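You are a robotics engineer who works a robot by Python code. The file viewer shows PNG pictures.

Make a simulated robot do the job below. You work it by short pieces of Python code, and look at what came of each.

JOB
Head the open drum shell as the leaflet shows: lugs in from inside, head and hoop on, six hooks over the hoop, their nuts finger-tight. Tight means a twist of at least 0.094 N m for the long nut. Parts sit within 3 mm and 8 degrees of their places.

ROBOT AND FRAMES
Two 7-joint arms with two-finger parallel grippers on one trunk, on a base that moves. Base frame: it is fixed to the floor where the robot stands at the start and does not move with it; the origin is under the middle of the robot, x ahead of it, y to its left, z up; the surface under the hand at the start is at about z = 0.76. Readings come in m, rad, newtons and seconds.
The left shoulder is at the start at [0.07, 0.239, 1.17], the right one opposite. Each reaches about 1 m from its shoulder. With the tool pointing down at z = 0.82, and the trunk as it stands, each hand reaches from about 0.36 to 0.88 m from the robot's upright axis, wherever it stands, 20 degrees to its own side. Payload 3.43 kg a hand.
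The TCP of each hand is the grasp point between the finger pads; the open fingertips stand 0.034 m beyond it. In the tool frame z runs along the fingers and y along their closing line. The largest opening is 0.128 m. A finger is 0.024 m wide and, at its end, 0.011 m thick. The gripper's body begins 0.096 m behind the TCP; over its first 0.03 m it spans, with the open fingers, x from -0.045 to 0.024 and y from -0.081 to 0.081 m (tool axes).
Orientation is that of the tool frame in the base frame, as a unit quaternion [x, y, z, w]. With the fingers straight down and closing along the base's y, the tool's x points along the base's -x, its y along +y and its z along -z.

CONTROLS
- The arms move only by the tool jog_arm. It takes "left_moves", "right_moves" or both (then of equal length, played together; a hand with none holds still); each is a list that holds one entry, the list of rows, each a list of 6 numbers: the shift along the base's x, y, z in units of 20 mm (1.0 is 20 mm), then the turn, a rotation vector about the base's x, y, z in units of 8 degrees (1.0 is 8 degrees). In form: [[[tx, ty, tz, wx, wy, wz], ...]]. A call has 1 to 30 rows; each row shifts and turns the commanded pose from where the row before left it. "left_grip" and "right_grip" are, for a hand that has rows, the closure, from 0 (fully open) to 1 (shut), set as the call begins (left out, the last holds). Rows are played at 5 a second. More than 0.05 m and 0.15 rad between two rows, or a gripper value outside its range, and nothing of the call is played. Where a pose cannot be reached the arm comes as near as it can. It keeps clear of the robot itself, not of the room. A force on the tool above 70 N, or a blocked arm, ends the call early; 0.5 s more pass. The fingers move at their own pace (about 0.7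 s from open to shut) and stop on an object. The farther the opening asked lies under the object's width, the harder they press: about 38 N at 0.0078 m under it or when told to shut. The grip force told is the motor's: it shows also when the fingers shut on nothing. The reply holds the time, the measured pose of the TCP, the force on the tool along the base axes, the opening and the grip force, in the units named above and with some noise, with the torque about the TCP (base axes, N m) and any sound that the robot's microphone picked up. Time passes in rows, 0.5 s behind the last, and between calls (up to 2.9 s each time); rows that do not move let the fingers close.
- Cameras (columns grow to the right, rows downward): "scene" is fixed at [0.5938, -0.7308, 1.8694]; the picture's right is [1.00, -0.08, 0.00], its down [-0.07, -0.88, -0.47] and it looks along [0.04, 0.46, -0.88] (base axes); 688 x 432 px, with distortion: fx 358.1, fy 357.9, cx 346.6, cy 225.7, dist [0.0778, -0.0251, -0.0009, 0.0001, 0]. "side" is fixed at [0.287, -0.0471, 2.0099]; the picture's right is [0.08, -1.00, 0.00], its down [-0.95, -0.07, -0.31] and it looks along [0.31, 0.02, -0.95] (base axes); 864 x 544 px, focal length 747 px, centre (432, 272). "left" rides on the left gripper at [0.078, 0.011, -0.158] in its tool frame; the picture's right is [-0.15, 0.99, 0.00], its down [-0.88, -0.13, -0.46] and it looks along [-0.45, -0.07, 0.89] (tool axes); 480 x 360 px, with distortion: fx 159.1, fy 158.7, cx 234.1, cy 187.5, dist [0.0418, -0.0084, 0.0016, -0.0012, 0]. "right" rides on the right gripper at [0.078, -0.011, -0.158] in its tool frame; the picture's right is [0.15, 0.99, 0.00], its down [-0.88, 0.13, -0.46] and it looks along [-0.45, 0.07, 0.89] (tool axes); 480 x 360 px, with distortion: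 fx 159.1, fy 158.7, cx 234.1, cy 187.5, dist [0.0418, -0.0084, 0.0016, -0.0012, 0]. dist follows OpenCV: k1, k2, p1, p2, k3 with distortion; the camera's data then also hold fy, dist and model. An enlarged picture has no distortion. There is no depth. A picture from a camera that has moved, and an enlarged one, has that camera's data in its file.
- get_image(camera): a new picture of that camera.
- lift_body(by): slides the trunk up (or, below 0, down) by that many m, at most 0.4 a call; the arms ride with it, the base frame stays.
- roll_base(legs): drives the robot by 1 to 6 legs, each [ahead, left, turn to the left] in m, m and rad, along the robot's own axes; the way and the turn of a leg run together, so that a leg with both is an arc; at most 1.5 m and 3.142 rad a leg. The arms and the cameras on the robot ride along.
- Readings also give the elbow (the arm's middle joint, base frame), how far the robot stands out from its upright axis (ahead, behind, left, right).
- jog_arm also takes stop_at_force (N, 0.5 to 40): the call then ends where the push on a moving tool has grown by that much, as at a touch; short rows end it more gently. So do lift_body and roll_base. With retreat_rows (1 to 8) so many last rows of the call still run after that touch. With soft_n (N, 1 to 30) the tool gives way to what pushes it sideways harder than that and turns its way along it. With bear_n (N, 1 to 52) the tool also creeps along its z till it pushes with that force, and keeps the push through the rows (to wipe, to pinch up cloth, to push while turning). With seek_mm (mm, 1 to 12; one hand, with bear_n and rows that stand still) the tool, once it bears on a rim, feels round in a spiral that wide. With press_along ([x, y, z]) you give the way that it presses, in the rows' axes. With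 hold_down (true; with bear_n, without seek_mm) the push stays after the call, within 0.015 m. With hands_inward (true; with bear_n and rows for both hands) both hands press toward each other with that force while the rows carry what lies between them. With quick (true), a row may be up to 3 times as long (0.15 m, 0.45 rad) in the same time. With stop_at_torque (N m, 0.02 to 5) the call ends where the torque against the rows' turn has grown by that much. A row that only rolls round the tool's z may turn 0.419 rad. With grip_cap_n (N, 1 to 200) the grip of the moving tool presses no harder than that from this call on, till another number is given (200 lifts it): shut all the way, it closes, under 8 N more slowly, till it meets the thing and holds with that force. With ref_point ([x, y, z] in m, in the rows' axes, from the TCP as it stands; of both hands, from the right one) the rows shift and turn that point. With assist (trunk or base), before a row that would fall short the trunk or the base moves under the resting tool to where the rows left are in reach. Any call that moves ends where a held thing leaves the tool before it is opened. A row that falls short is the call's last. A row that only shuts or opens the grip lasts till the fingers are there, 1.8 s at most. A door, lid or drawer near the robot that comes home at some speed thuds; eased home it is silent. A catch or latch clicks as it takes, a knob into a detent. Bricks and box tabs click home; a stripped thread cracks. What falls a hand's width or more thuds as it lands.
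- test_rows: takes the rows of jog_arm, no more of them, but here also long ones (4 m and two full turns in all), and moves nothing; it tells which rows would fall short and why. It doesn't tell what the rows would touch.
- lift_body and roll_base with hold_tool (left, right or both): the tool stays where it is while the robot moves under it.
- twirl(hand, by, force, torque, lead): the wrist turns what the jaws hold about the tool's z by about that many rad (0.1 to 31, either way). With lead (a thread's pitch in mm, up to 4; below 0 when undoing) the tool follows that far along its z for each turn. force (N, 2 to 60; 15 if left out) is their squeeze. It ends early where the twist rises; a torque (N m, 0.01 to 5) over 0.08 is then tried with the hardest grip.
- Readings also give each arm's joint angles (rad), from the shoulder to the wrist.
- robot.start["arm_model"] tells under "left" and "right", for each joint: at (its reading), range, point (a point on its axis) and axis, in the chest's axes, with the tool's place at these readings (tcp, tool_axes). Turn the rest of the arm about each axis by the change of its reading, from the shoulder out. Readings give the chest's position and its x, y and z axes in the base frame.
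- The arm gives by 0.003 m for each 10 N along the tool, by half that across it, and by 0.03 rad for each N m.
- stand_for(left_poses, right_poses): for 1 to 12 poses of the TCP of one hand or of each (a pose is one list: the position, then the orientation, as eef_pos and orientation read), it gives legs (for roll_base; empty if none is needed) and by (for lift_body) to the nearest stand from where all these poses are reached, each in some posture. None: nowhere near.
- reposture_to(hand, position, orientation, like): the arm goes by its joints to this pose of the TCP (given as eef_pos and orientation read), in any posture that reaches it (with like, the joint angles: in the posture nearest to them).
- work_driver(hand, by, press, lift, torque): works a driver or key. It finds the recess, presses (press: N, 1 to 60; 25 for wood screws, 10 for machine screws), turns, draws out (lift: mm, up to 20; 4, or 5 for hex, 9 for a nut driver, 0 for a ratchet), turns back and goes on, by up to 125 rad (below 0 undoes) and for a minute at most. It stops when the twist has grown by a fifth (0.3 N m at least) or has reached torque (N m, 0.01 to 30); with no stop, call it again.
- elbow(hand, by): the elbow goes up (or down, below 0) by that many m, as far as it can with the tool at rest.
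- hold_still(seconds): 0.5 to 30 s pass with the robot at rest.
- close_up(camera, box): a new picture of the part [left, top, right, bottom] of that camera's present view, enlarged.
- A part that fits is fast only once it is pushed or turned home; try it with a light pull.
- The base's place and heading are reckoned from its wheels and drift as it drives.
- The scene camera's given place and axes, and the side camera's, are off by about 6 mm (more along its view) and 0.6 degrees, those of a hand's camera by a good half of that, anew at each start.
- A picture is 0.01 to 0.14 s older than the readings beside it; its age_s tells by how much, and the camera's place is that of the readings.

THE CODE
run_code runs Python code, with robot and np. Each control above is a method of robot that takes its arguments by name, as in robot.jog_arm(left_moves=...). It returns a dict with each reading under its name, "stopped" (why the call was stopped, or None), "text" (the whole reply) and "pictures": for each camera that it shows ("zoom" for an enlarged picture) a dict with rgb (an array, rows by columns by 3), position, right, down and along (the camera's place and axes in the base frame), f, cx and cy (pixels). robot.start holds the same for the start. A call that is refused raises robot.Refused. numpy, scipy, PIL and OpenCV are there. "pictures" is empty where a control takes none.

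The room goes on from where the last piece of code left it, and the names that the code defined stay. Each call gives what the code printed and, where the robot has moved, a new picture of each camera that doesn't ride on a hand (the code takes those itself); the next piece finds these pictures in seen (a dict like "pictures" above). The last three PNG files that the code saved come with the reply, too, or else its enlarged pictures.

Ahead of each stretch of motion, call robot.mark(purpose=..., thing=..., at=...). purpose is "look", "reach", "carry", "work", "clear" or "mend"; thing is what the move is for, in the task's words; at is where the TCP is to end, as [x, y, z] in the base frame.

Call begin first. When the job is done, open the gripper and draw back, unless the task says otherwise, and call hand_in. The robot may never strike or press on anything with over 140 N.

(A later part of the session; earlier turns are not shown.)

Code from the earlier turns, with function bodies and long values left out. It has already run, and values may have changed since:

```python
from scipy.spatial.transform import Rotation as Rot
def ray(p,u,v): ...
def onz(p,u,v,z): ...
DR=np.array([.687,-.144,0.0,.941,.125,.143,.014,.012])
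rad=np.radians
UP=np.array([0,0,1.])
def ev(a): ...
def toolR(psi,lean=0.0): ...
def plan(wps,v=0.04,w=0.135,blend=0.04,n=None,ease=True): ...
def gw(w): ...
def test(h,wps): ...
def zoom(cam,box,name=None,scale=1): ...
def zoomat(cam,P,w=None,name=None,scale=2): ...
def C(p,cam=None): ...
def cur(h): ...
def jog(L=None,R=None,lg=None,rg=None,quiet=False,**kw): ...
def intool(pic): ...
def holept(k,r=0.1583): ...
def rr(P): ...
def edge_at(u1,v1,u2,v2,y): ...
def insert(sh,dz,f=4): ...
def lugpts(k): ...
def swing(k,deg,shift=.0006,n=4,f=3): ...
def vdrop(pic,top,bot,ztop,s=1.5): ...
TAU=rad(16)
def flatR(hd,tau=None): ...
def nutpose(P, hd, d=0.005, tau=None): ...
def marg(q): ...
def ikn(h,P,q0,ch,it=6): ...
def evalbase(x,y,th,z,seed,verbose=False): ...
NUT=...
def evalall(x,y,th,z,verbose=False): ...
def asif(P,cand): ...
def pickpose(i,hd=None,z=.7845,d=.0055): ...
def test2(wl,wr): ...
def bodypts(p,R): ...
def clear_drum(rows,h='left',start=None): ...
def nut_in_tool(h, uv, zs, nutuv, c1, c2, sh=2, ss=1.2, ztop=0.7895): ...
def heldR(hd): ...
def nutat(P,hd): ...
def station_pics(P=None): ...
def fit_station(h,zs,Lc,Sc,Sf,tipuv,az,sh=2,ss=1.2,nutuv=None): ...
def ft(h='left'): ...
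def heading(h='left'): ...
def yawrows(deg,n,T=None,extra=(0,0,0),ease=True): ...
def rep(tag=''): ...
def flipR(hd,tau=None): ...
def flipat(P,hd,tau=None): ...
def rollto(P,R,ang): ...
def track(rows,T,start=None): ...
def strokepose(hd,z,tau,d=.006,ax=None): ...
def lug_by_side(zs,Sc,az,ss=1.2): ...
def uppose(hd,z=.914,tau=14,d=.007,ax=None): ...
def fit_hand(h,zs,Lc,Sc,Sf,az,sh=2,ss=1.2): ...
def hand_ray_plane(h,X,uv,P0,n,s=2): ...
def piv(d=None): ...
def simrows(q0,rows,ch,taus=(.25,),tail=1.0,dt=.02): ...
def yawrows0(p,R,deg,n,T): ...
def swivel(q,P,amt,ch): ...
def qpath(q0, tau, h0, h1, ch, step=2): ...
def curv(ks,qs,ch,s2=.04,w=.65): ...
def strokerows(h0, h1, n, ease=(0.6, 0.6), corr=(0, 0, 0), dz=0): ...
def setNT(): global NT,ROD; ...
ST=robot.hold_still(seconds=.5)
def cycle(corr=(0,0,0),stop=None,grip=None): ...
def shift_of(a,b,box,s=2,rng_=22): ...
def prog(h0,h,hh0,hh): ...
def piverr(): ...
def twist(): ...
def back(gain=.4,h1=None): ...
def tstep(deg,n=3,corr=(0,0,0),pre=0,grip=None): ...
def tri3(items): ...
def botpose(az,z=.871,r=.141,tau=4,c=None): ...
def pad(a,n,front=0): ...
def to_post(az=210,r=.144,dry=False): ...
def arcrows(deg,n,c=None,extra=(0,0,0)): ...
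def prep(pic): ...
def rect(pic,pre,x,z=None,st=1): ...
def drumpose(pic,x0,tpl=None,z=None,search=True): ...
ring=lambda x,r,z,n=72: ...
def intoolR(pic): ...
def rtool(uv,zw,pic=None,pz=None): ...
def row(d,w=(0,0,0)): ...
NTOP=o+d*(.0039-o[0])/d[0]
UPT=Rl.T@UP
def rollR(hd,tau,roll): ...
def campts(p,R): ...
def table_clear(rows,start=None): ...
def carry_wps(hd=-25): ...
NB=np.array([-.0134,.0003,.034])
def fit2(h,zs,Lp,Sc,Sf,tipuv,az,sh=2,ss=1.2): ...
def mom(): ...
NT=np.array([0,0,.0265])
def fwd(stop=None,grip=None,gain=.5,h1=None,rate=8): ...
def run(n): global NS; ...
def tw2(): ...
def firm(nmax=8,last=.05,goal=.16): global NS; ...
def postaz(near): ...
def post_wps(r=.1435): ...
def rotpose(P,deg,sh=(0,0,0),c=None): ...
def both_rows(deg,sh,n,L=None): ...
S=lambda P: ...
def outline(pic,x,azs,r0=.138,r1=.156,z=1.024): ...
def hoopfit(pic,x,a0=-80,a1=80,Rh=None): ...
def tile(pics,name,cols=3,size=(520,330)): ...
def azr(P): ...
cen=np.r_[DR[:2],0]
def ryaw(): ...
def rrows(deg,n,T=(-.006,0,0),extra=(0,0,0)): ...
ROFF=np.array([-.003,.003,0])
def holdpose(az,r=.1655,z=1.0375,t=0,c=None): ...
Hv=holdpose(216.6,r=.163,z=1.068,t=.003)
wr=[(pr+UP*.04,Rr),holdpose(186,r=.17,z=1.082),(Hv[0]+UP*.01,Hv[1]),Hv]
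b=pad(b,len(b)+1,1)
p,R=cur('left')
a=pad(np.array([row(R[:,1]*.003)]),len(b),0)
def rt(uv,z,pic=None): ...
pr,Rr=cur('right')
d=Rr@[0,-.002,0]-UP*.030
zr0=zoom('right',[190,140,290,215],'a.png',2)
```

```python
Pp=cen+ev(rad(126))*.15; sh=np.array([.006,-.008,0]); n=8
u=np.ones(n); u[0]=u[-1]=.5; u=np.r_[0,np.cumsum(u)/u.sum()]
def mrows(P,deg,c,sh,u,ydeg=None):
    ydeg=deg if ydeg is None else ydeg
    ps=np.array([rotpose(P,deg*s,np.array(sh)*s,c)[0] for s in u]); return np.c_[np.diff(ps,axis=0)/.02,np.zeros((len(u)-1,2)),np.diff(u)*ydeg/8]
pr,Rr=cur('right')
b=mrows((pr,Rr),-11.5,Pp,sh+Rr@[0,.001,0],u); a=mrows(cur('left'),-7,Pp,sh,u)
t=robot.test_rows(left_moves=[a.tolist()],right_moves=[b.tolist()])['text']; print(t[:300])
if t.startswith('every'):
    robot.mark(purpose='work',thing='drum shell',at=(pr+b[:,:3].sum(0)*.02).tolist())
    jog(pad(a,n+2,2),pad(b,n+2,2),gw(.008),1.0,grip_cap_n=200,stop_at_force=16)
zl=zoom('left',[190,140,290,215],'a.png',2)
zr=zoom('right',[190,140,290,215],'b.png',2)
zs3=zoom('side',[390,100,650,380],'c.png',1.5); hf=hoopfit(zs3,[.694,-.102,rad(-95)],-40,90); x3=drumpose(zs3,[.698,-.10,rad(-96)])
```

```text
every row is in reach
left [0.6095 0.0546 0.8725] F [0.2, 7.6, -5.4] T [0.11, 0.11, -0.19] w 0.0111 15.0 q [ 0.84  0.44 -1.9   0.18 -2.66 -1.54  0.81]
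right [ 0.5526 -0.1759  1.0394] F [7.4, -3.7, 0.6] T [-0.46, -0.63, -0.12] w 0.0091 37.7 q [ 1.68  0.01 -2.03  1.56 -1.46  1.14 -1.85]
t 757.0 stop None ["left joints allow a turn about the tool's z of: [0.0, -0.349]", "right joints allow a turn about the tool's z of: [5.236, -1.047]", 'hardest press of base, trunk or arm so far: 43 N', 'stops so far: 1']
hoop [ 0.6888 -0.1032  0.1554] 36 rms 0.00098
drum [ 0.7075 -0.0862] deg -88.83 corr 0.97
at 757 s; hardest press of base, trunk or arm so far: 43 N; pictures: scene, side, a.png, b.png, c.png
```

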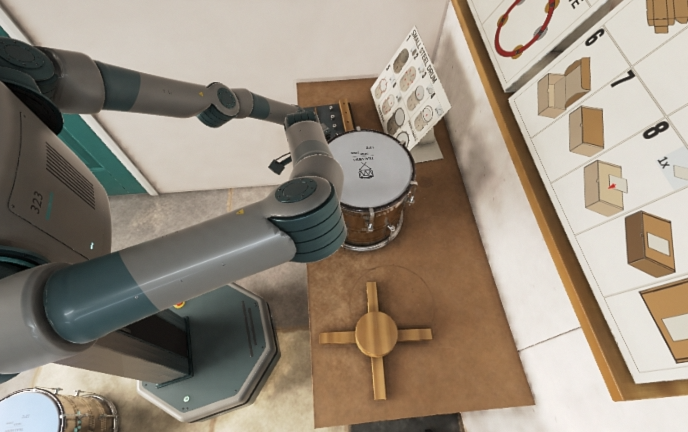

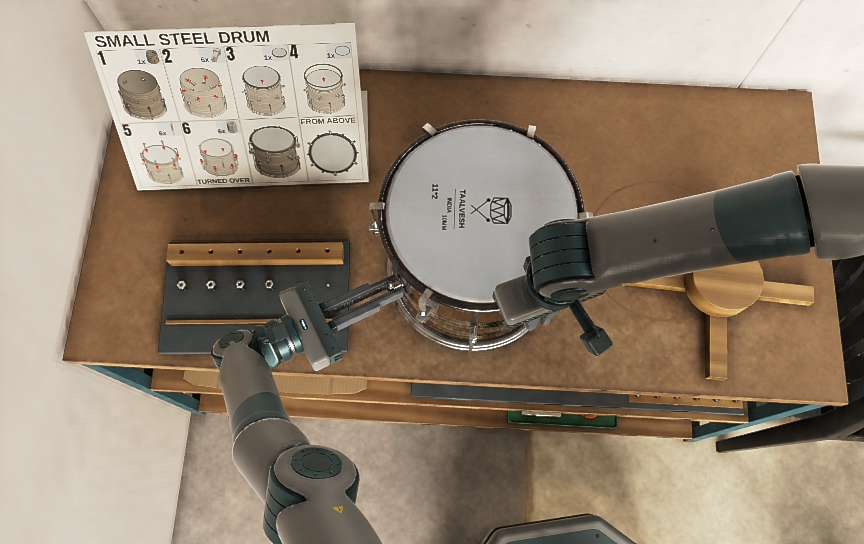

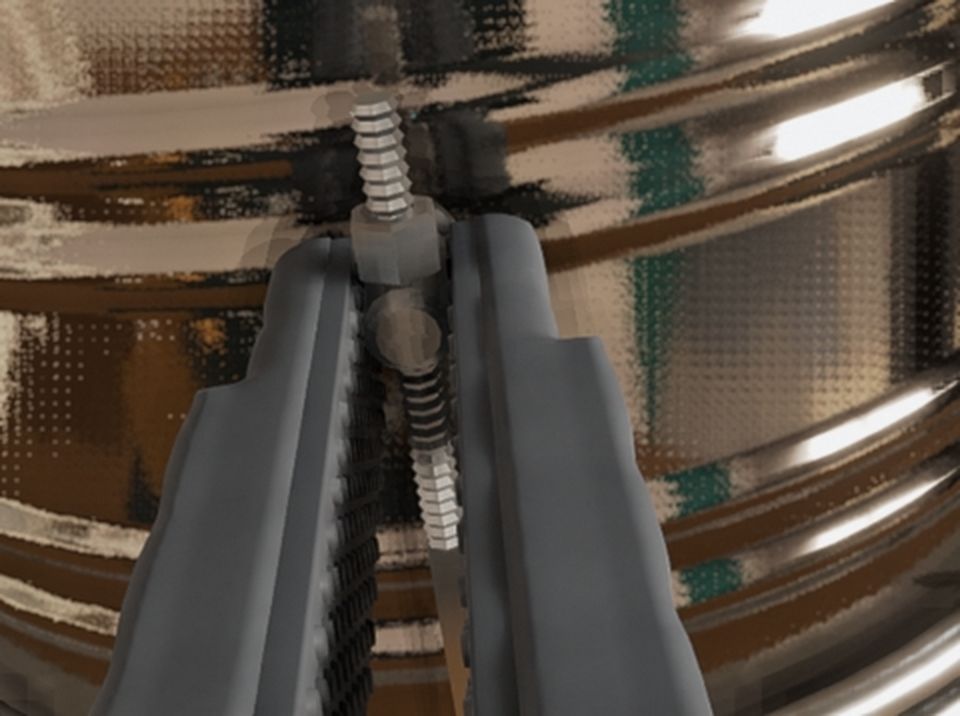

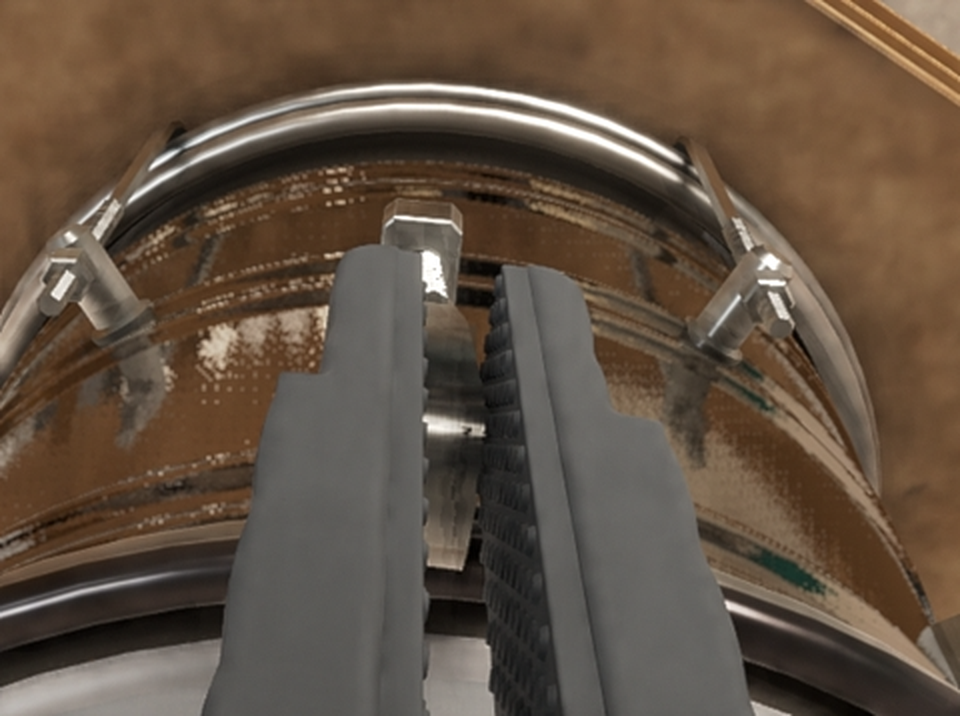

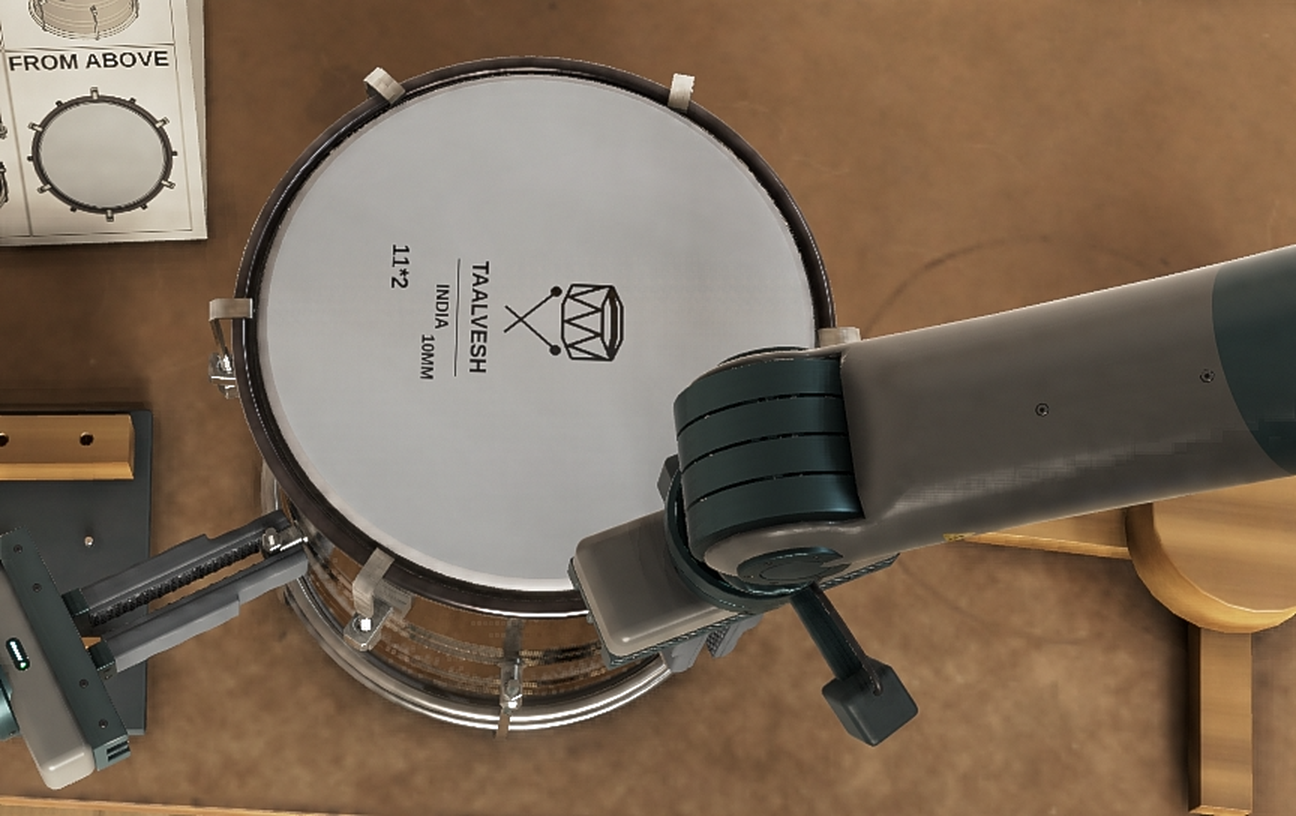

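```python
print('lug corners',rt((395,217),.9457),rt((452,222),.9457),'hole',rt((420,266),.9457),'claw tip',rt((440,568),1.028))
print('upright ref',[rt(uv,.9457,zr0) for uv in((430,180),(483,186),(448,240))])
hf=hoopfit(zs3,[.703,-.088,rad(-88.5)],-50,90); hf=hoopfit(zs3,np.r_[hf[:2],rad(-88.5)],-50,90,Rh=.1475)
z4=zoomat('side',[.565,-.02,.9457],w=72,name='a.png',scale=1.2)
zc=zoomat('scene',np.array([.72,-.12,.95]),w=100,name='b.png',scale=1.8)
print(ryaw())
```

```text
lug corners [-3.4 -8.3 93.7] [-2.9  1.5 93.7] hole [-11.6  -2.8  93.7] claw tip [-22.7   1.6  11.4]
upright ref [array([ 3.9, -3.3, 93.7]), array([ 4.1,  5.8, 93.7]), array([-6.2,  1.3, 93.7])]
hoop [ 0.7006 -0.0893  0.1486] 56 rms 0.00013
hoop [ 0.7019 -0.089   0.146 ] 56 rms 0.00021
24.98159521220603
at 757 s; hardest press of base, trunk or arm so far: 43 N; pictures: a.png, b.png
```

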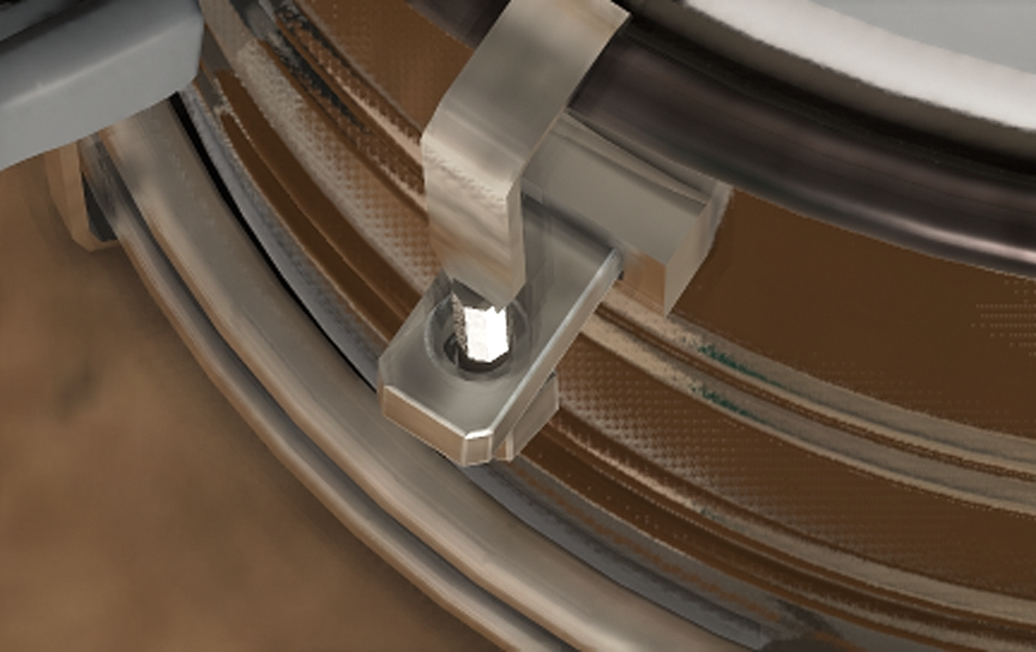

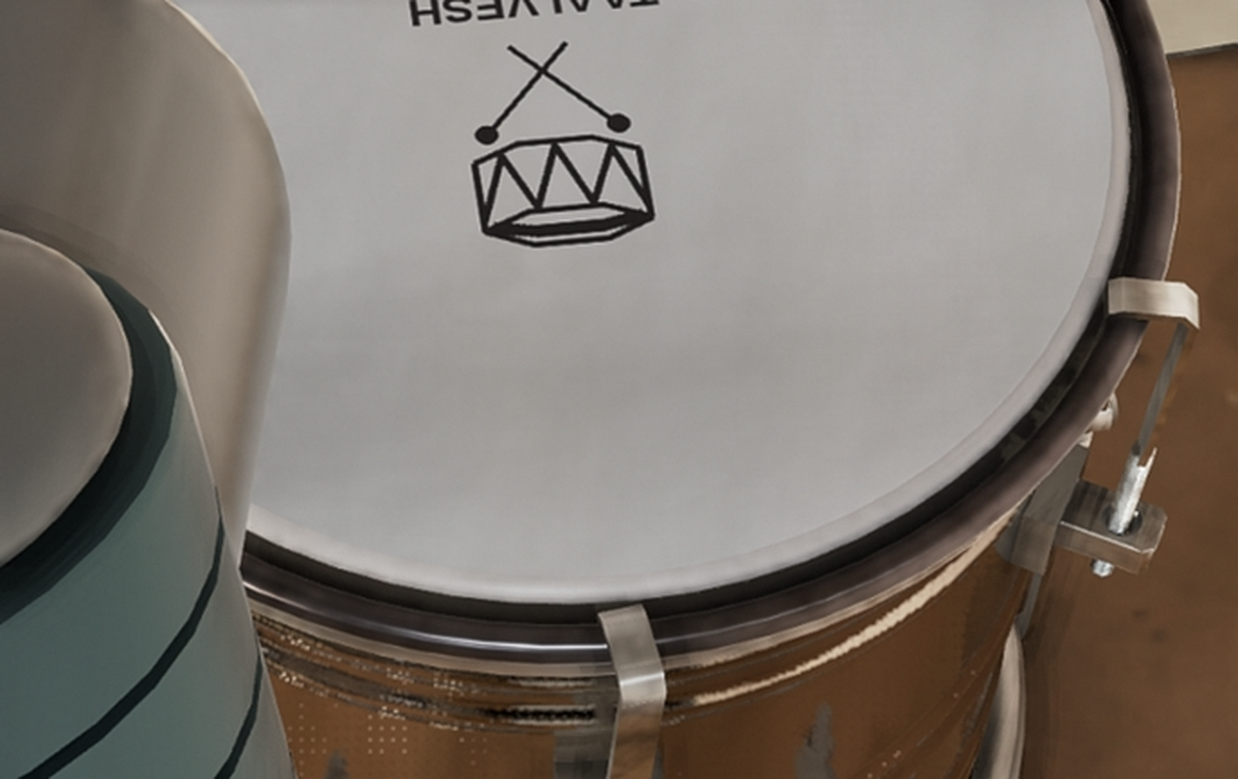

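```python
DR[:3]=[.7022,-.0895,rad(-88.3)]; cen=np.r_[DR[:2],0]
pr,Rr=cur('right'); hole=pr+Rr@[-.012,-.002,.094]
tr=Rr@[-.0034,-.0068,0]; Q1=Rot.from_rotvec(Rr[:,1]*rad(4.3)).as_matrix(); Q=Rot.from_rotvec(UP*rad(6.3)).as_matrix()@Q1
tgt=(hole+tr+Q@(pr-hole),Q@Rr); print('TCP move in tool',(Rr.T@(tgt[0]-pr)*1000).round(1))
b=plan([(pr,Rr),tgt],n=5); b[0,2]+=.0005/.02; b[4,2]-=.0005/.02
p,R=cur('left'); tip=p+R[:,2]*.034; off=np.array(ST['left_ft_force'])/2500
hp=pickpose(3); hp=(hp[0]+UP*.010,hp[1])
wl=[nutpose(tip-R[:,2]*.027+UP*.002,rad(-54),0,rad(12)),nutpose([.595,.15,.86],rad(-5),0,rad(16)),(hp[0]-hp[1][:,2]*.03+UP*.02,hp[1]),hp]
a=plan([(p-off,R)]+wl,v=.03,blend=.02); a=pad(a,len(a)+1,1); b=pad(b,len(a),0)
t=robot.test_rows(left_moves=[a.tolist()],right_moves=[b.tolist()])['text']; print(len(a),t[:300],clear_drum(a[5:],start=(p+a[:5,:3].sum(0)*.02,Rot.from_rotvec(a[:5,3:].sum(0)*rad(8)).as_matrix()@R)),table_clear(a).min())
```

```text
TCP move in tool [-10.   -7.5  -0.6]
17 every row is in reach (np.float64(0.043), np.float64(0.783)) 0.006
at 757 s; hardest press of base, trunk or arm so far: 43 N; pictures: scene, side
```

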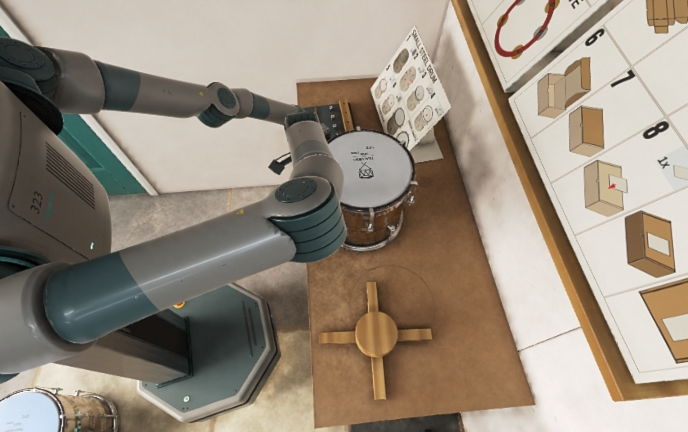

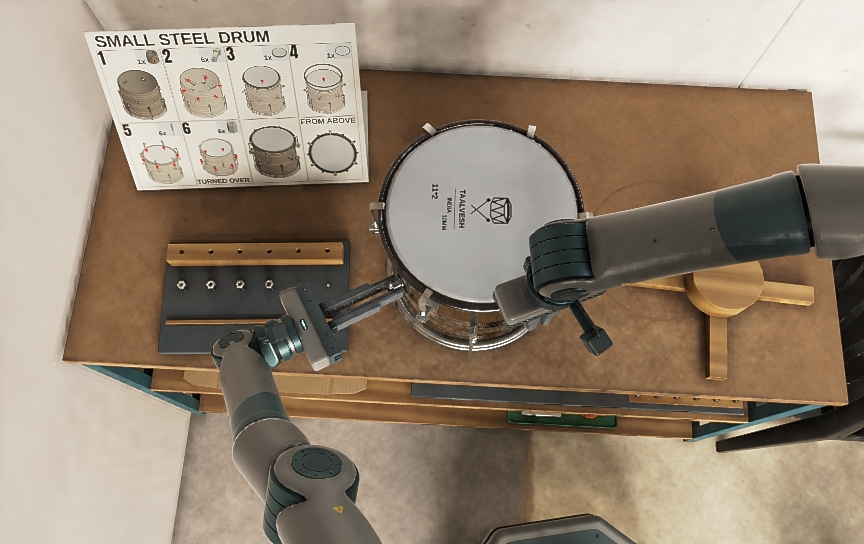

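```python
robot.mark(purpose='reach',thing='nut',at=hp[0].tolist())
jog(a,b,gw(.026)); print(hp[0],ryaw())
zl=zoom('left',[205,150,265,195],'a.png',2)
zs=zoomat('side',NUT[3],w=72,name='b.png',scale=1.2)
zr=zoom('right',[190,140,290,215],'c.png',2)
```

```text
left [0.6147 0.2343 0.8063] F [0.2, -0.5, 0.3] T [0.0, -0.01, -0.05] w 0.0259 0.0 q [ 0.47  0.64 -1.07  1.09 -0.87 -0.81 -1.02]
right [ 0.5612 -0.175   1.0398] F [2.4, 2.5, 0.6] T [0.04, -0.03, -0.02] w 0.009 37.9 q [ 1.65  0.01 -1.99  1.45 -1.37  1.19 -2.1 ]
t 761.9 stop None ["left joints allow a turn about the tool's z of: [2.618, -6.283]", "right joints allow a turn about the tool's z of: [5.411, -0.873]", 'hardest press of base, trunk or arm so far: 43 N', 'stops so far: 1']
[0.6147 0.2392 0.8024] 31.48884031621128
at 762 s; hardest press of base, trunk or arm so far: 43 N; pictures: scene, side, a.png, b.png, c.png
```

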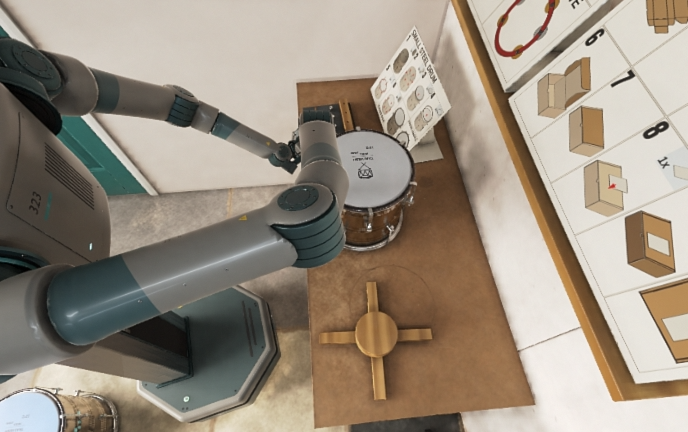

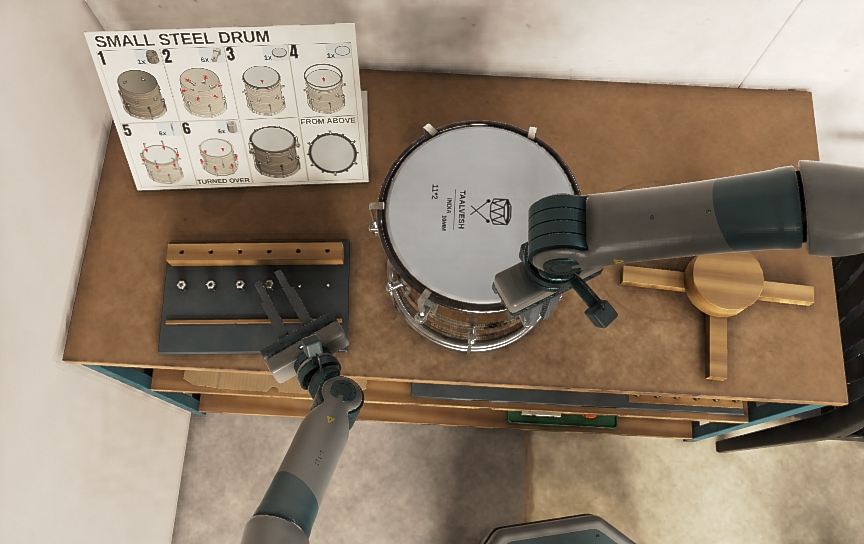

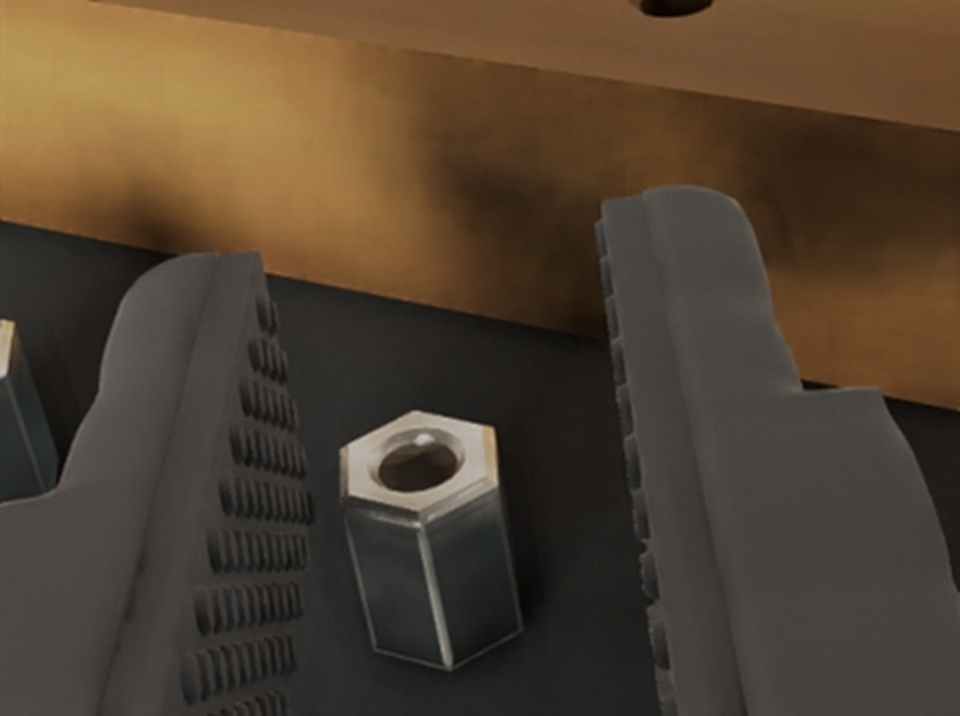

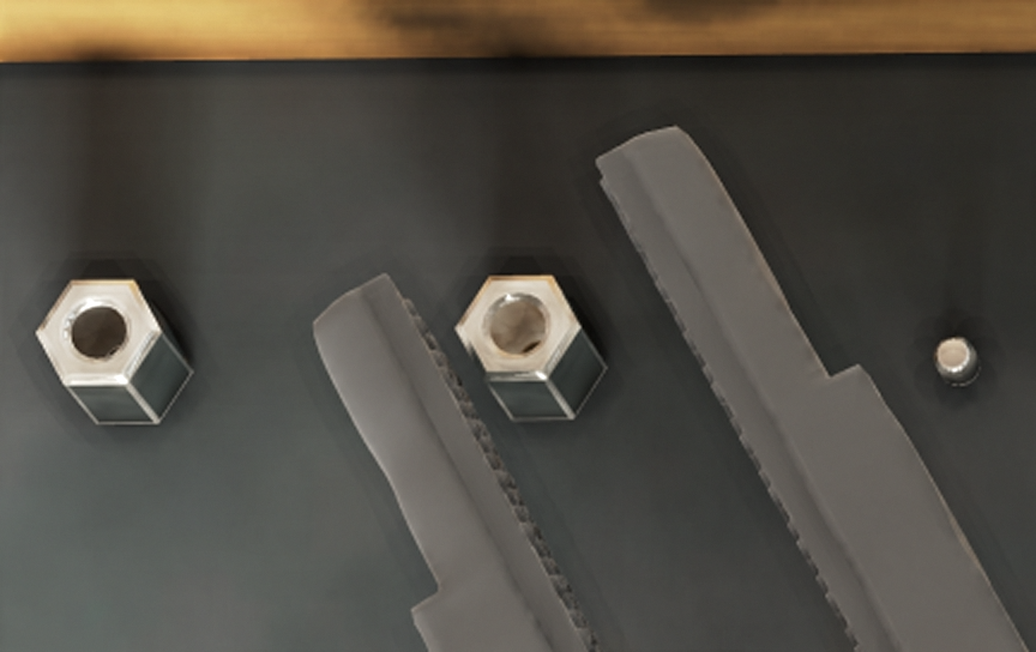

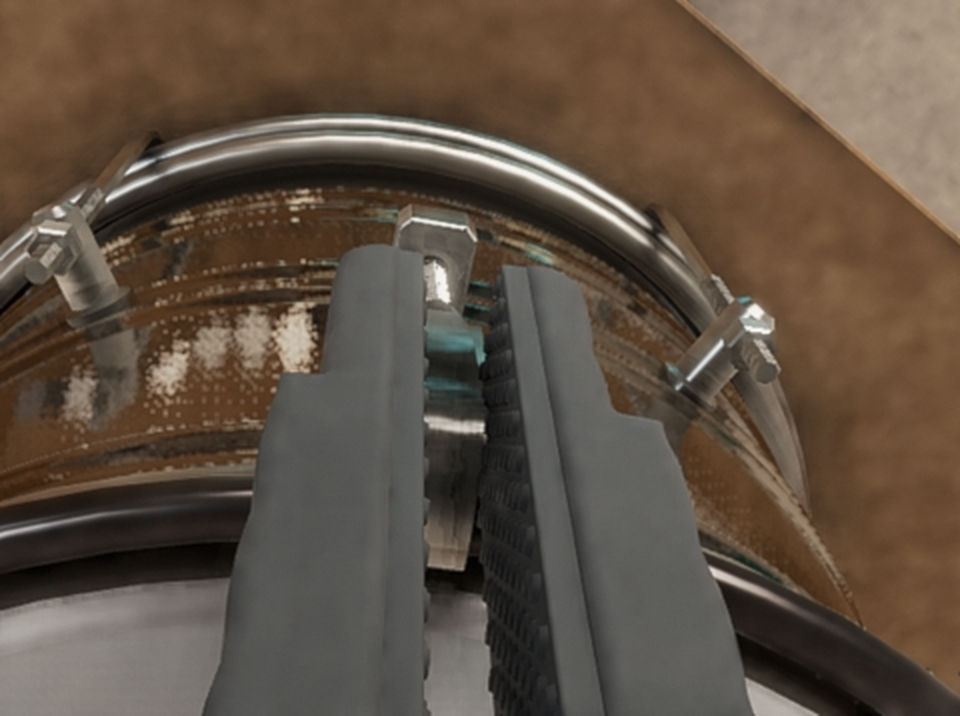

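```python
xL,N,T=nut_in_tool(zl,(419,460),zs,(518,326),(386,274),(596,160))
NUT[2]=onz(C(zs),98/1.2,330/1.2,.7895)
pl,Rl=cur('left'); pr,Rr=cur('right')
NTG=np.array([.0040,-.0003,.0283])
dl=Rl@(T-NTG); dr=ev(rad(31.7))*.0025+Rr@[0,-.0005,0]; print(dl)
robot.mark(purpose='reach',thing='nut',at=(pl+dl).tolist())
jog([row(dl*.6),row(dl*.4)],[row(dr*.6),row(dr*.4)])
zl=zoom('left',[205,150,265,195],'a.png',2)
zs=zoomat('side',NUT[3],w=72,name='b.png',scale=1.2)
zr=zoom('right',[190,140,290,215],'c.png',2)
```

```text
tcp err [ 0.0011 -0.0019 -0.001 ] res mm [ 0.04  0.07 -0.52  0.29 -0.41  0.09] nut top in tool [-0.0075 -0.0037  0.0323] low corner z 0.785 tilt 15.43 roll -0.05
[-0.0013  0.0033 -0.0121]
left [0.6157 0.2359 0.7929] F [0.0, -1.0, 0.2] T [0.0, 0.02, 0.0] w 0.0259 0.0 q [ 0.48  0.61 -1.07  1.03 -0.91 -0.79 -0.96]
right [ 0.562  -0.176   1.0391] F [0.0, 0.2, 0.5] T [-0.05, 0.02, 0.01] w 0.009 37.5 q [ 1.64  0.01 -1.99  1.44 -1.37  1.2  -2.1 ]
t 762.7 stop None ["left joints allow a turn about the tool's z of: [2.618, -4.363]", "right joints allow a turn about the tool's z of: [5.411, -0.873]", 'hardest press of base, trunk or arm so far: 43 N', 'stops so far: 1']
at 763 s; hardest press of base, trunk or arm so far: 43 N; pictures: scene, side, a.png, b.png, c.png
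```

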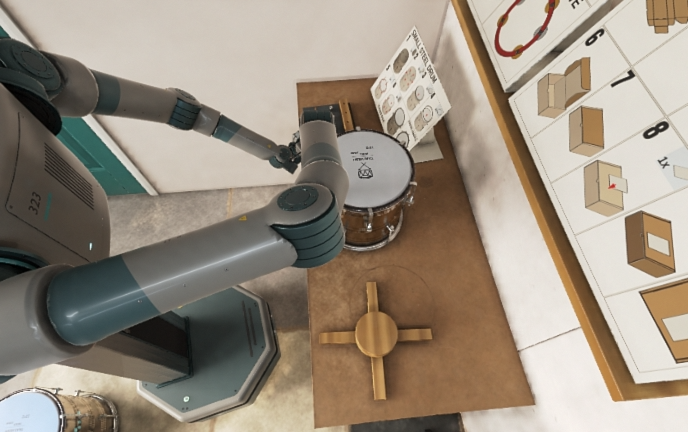

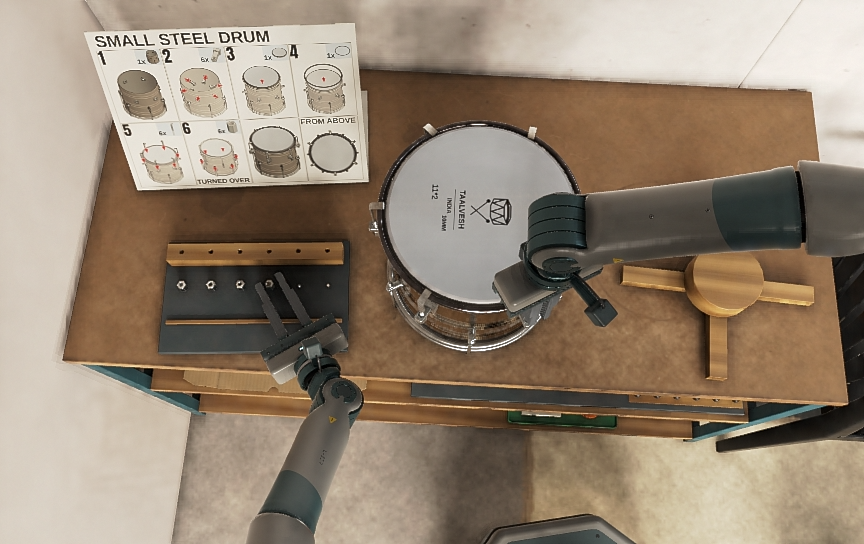

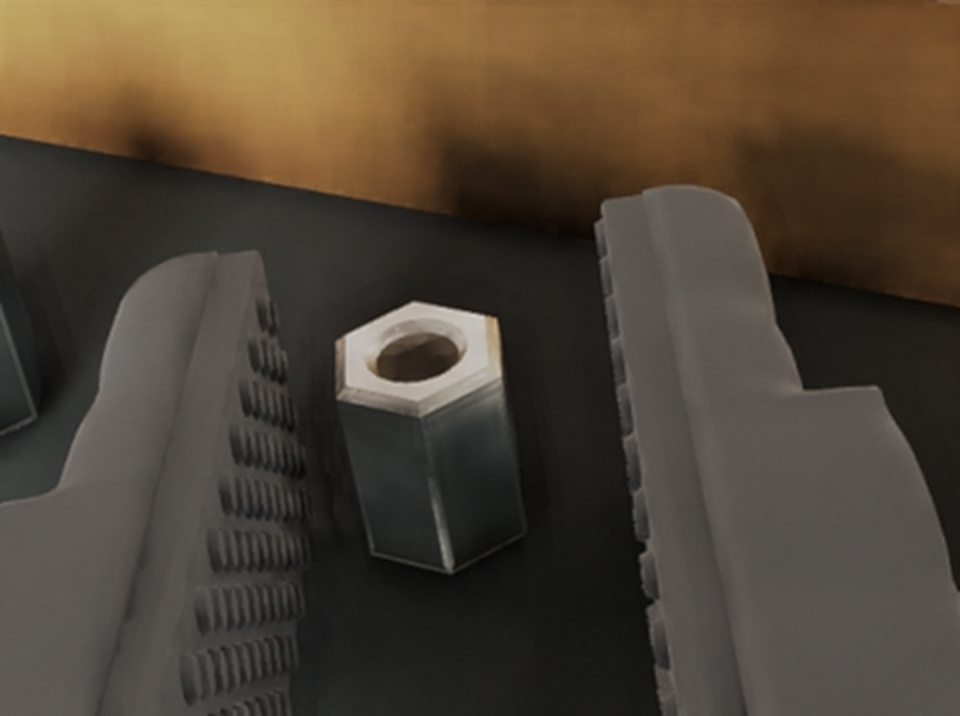

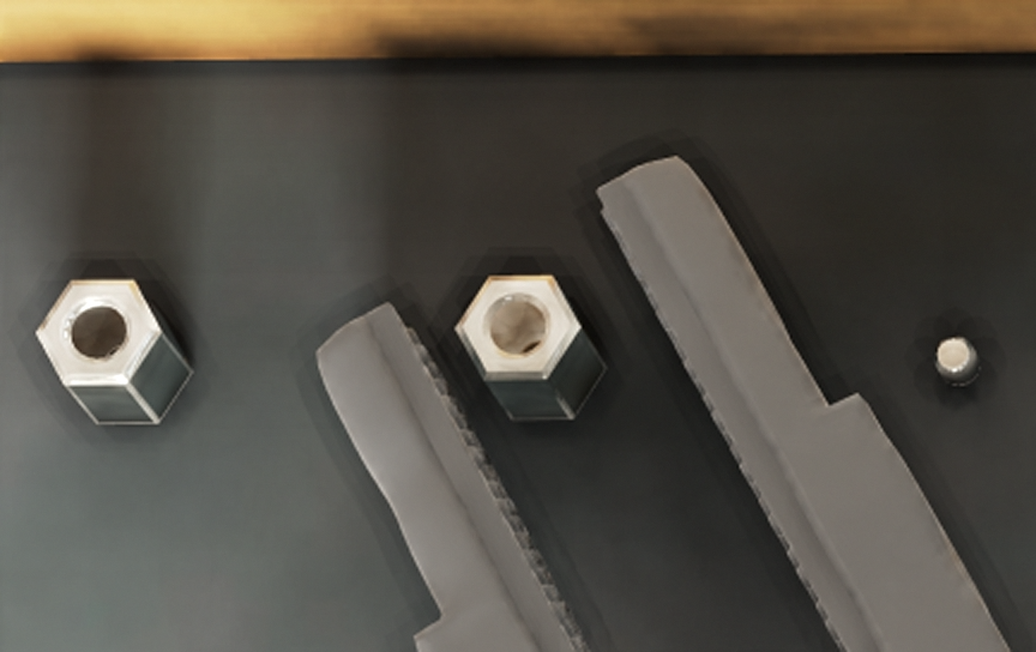

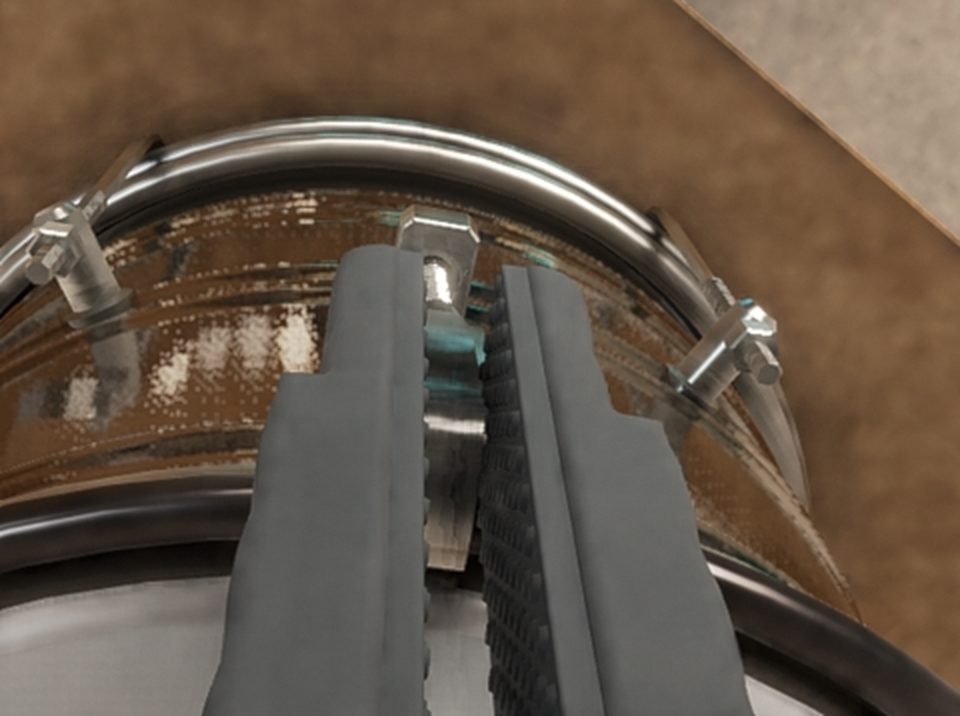

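```python
xL,N,T=nut_in_tool(zl,(418,352),zs,(518,326),(388,304),(597,190))
pl,Rl=cur('left'); dl=Rl@((T-NTG)*[.5,1,.5])
jog([row(dl)],[row(ev(rad(31.7))*.001)],quiet=True)
jog(L=np.zeros((2,6)),lg=gw(.0075)); print(ST['left_mean force'],ST['right_mean force'])
zl=zoom('left',[205,150,265,195],'a.png',2)
z5=zoomat('side',holept(5),w=72,name='b.png',scale=1.2)
zr=zoom('right',[190,140,290,215],'c.png',2)
```

```text
tcp err [-0.     -0.0014  0.0006] res mm [ 0.16 -0.03 -0.48  0.27 -0.26  0.06] nut top in tool [ 0.0036 -0.0019  0.0281] low corner z 0.7732 tilt 15.4 roll -0.13
left [0.6138 0.238  0.7932] F [-0.2, 0.2, -0.3] T [-0.01, 0.0, 0.0] w 0.0125 20.9 q [ 0.47  0.61 -1.07  1.03 -0.91 -0.78 -0.96]
t 763.9 stop None ["left joints allow a turn about the tool's z of: [2.618, -4.363]", 'hardest press of base, trunk or arm so far: 43 N', 'stops so far: 1']
[-0.09, -0.3, 0.08] [-0.18, -0.21, 0.09]
at 764 s; hardest press of base, trunk or arm so far: 43 N; pictures: scene, side, a.png, b.png, c.png
```

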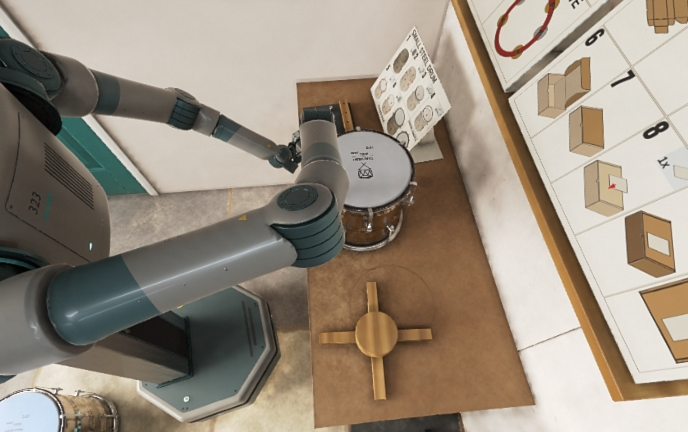

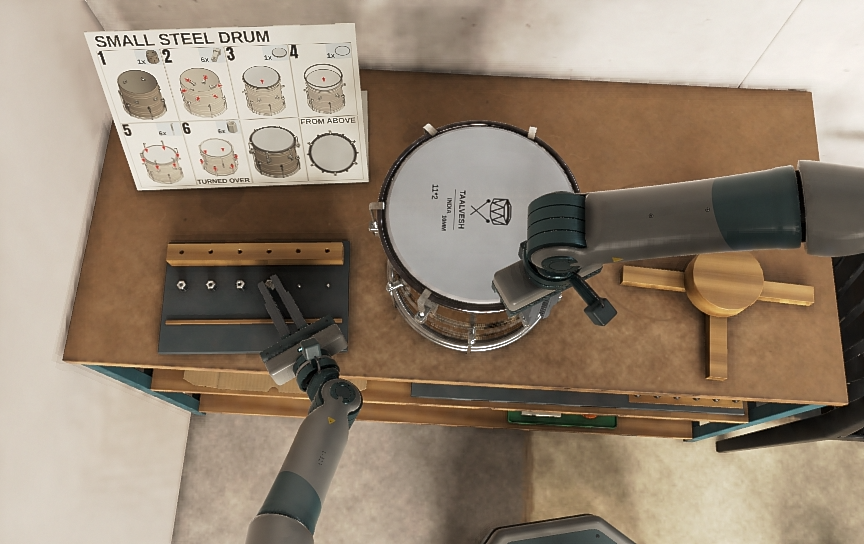

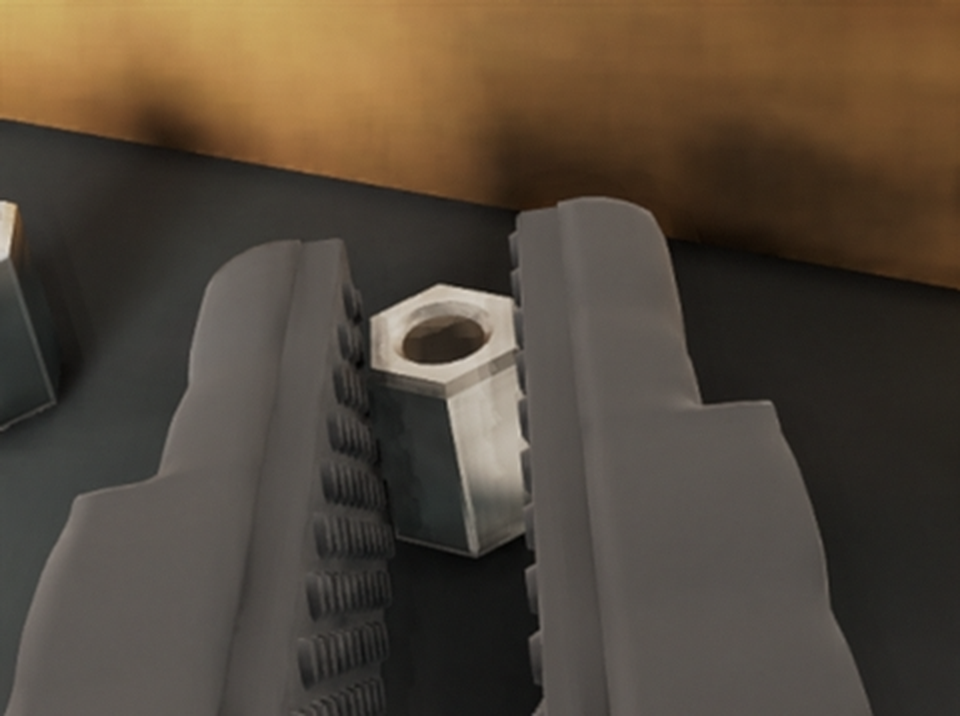

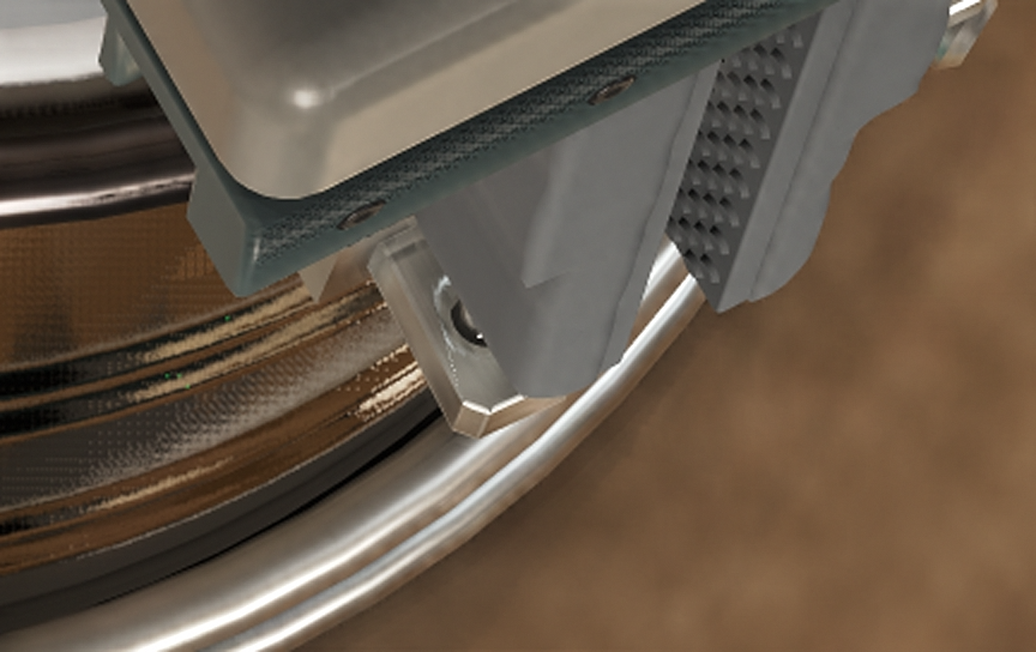

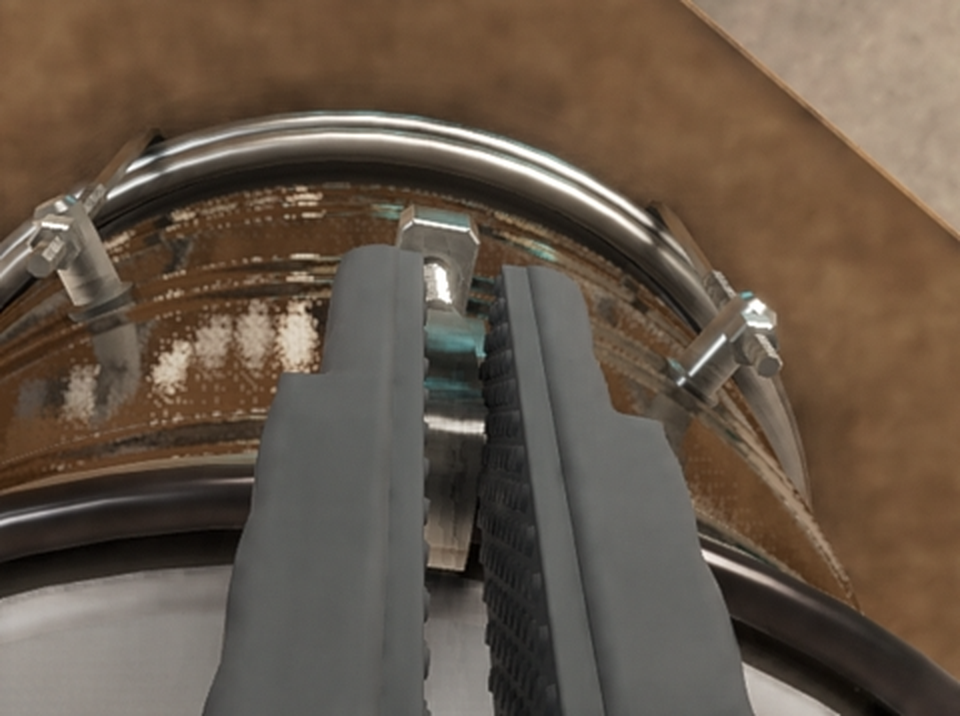

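```python
def grab_model(pic,uv,x=.0039):
    global NTOP,UPT,NB,NT,TAU
    o,d=ray(intool(pic),uv[0]/2,uv[1]/2); NTOP=o+d*(x-o[0])/d[0]; UPT=cur('left')[1].T@UP; UPT[1]=0; UPT/=np.linalg.norm(UPT)
    NB=NTOP-UPT*.018-[0,0,.0004]; NB[1]=0; NT=NB.copy(); TAU=np.arcsin(-UPT[2]); print('NB',NB.round(4),'tau',np.degrees(TAU).round(1))
def lug1(zs,uv,az,ss=1.2):
    c=onz(C(zs),uv[0]/ss,uv[1]/ss,.9457); out=ev(rad(az)); return c+np.cross(UP,out)*.005-out*.0097
grab_model(zl,(444,333))
AZ=211.3; H=lug1(z5,(492,415),AZ); AX=H*[1,1,0]; print(H,holept(5)); HOLD=(cur('right')[0].copy(),cur('right')[1].copy())
for hd in(-25,0,40,48,53): print(hd,table_clear([np.zeros(6)],flipat(AX+UP*.93,rad(hd))),end=' ')
wl=carry_wps(-25); a=plan([cur('left')]+wl,v=.03,w=.145,blend=.015); print(len(a),clear_drum(a[:-4]),table_clear(a).min())
t=test('left',wl+[flipat(AX+UP*.93,rad(h)) for h in(-25,0,25,53)]); print(t[:200])
if t.startswith('every'):
    b=np.zeros_like(a); b[2,2]=-.0008/.02
    robot.mark(purpose='carry',thing='nut',at=wl[-1][0].tolist())
    jog(a,b)
    zl=zoom('left',[205,160,265,205],'a.png',2)
    zs=zoomat('side',AX+UP*.93,w=72,name='b.png',scale=1.2)
    zr=zoom('right',[210,145,270,190],'c.png',2)
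```

```text
NB [-0.0134  0.      0.035 ] tau 15.6
[ 0.569  -0.1696  0.9457] [ 0.5675 -0.1727  0.9459]
-25 [0.043] 0 [0.077] 40 [0.047] 48 [0.033] 53 [0.024] 28 (np.float64(0.007), np.float64(0.786)) 0.009
every row is in reach
left [ 0.5433 -0.1592  0.8908] F [0.1, -0.7, -0.3] T [-0.01, -0.01, 0.01] w 0.0124 20.2 q [ 0.4   0.59 -1.39  1.37 -2.11 -0.94  2.79]
right [ 0.5631 -0.1753  1.0381] F [0.0, 0.2, -0.9] T [0.02, 0.01, -0.02] w 0.009 37.9 q [ 1.64  0.01 -1.99  1.44 -1.37  1.2  -2.11]
t 770.8 stop None ["left joints allow a turn about the tool's z of: [6.109, -0.175]", "right joints allow a turn about the tool's z of: [5.411, -0.873]", 'hardest press of base, trunk or arm so far: 43 N', 'stops so far: 1']
at 771 s; hardest press of base, trunk or arm so far: 43 N; pictures: scene, side, a.png, b.png, c.png
```

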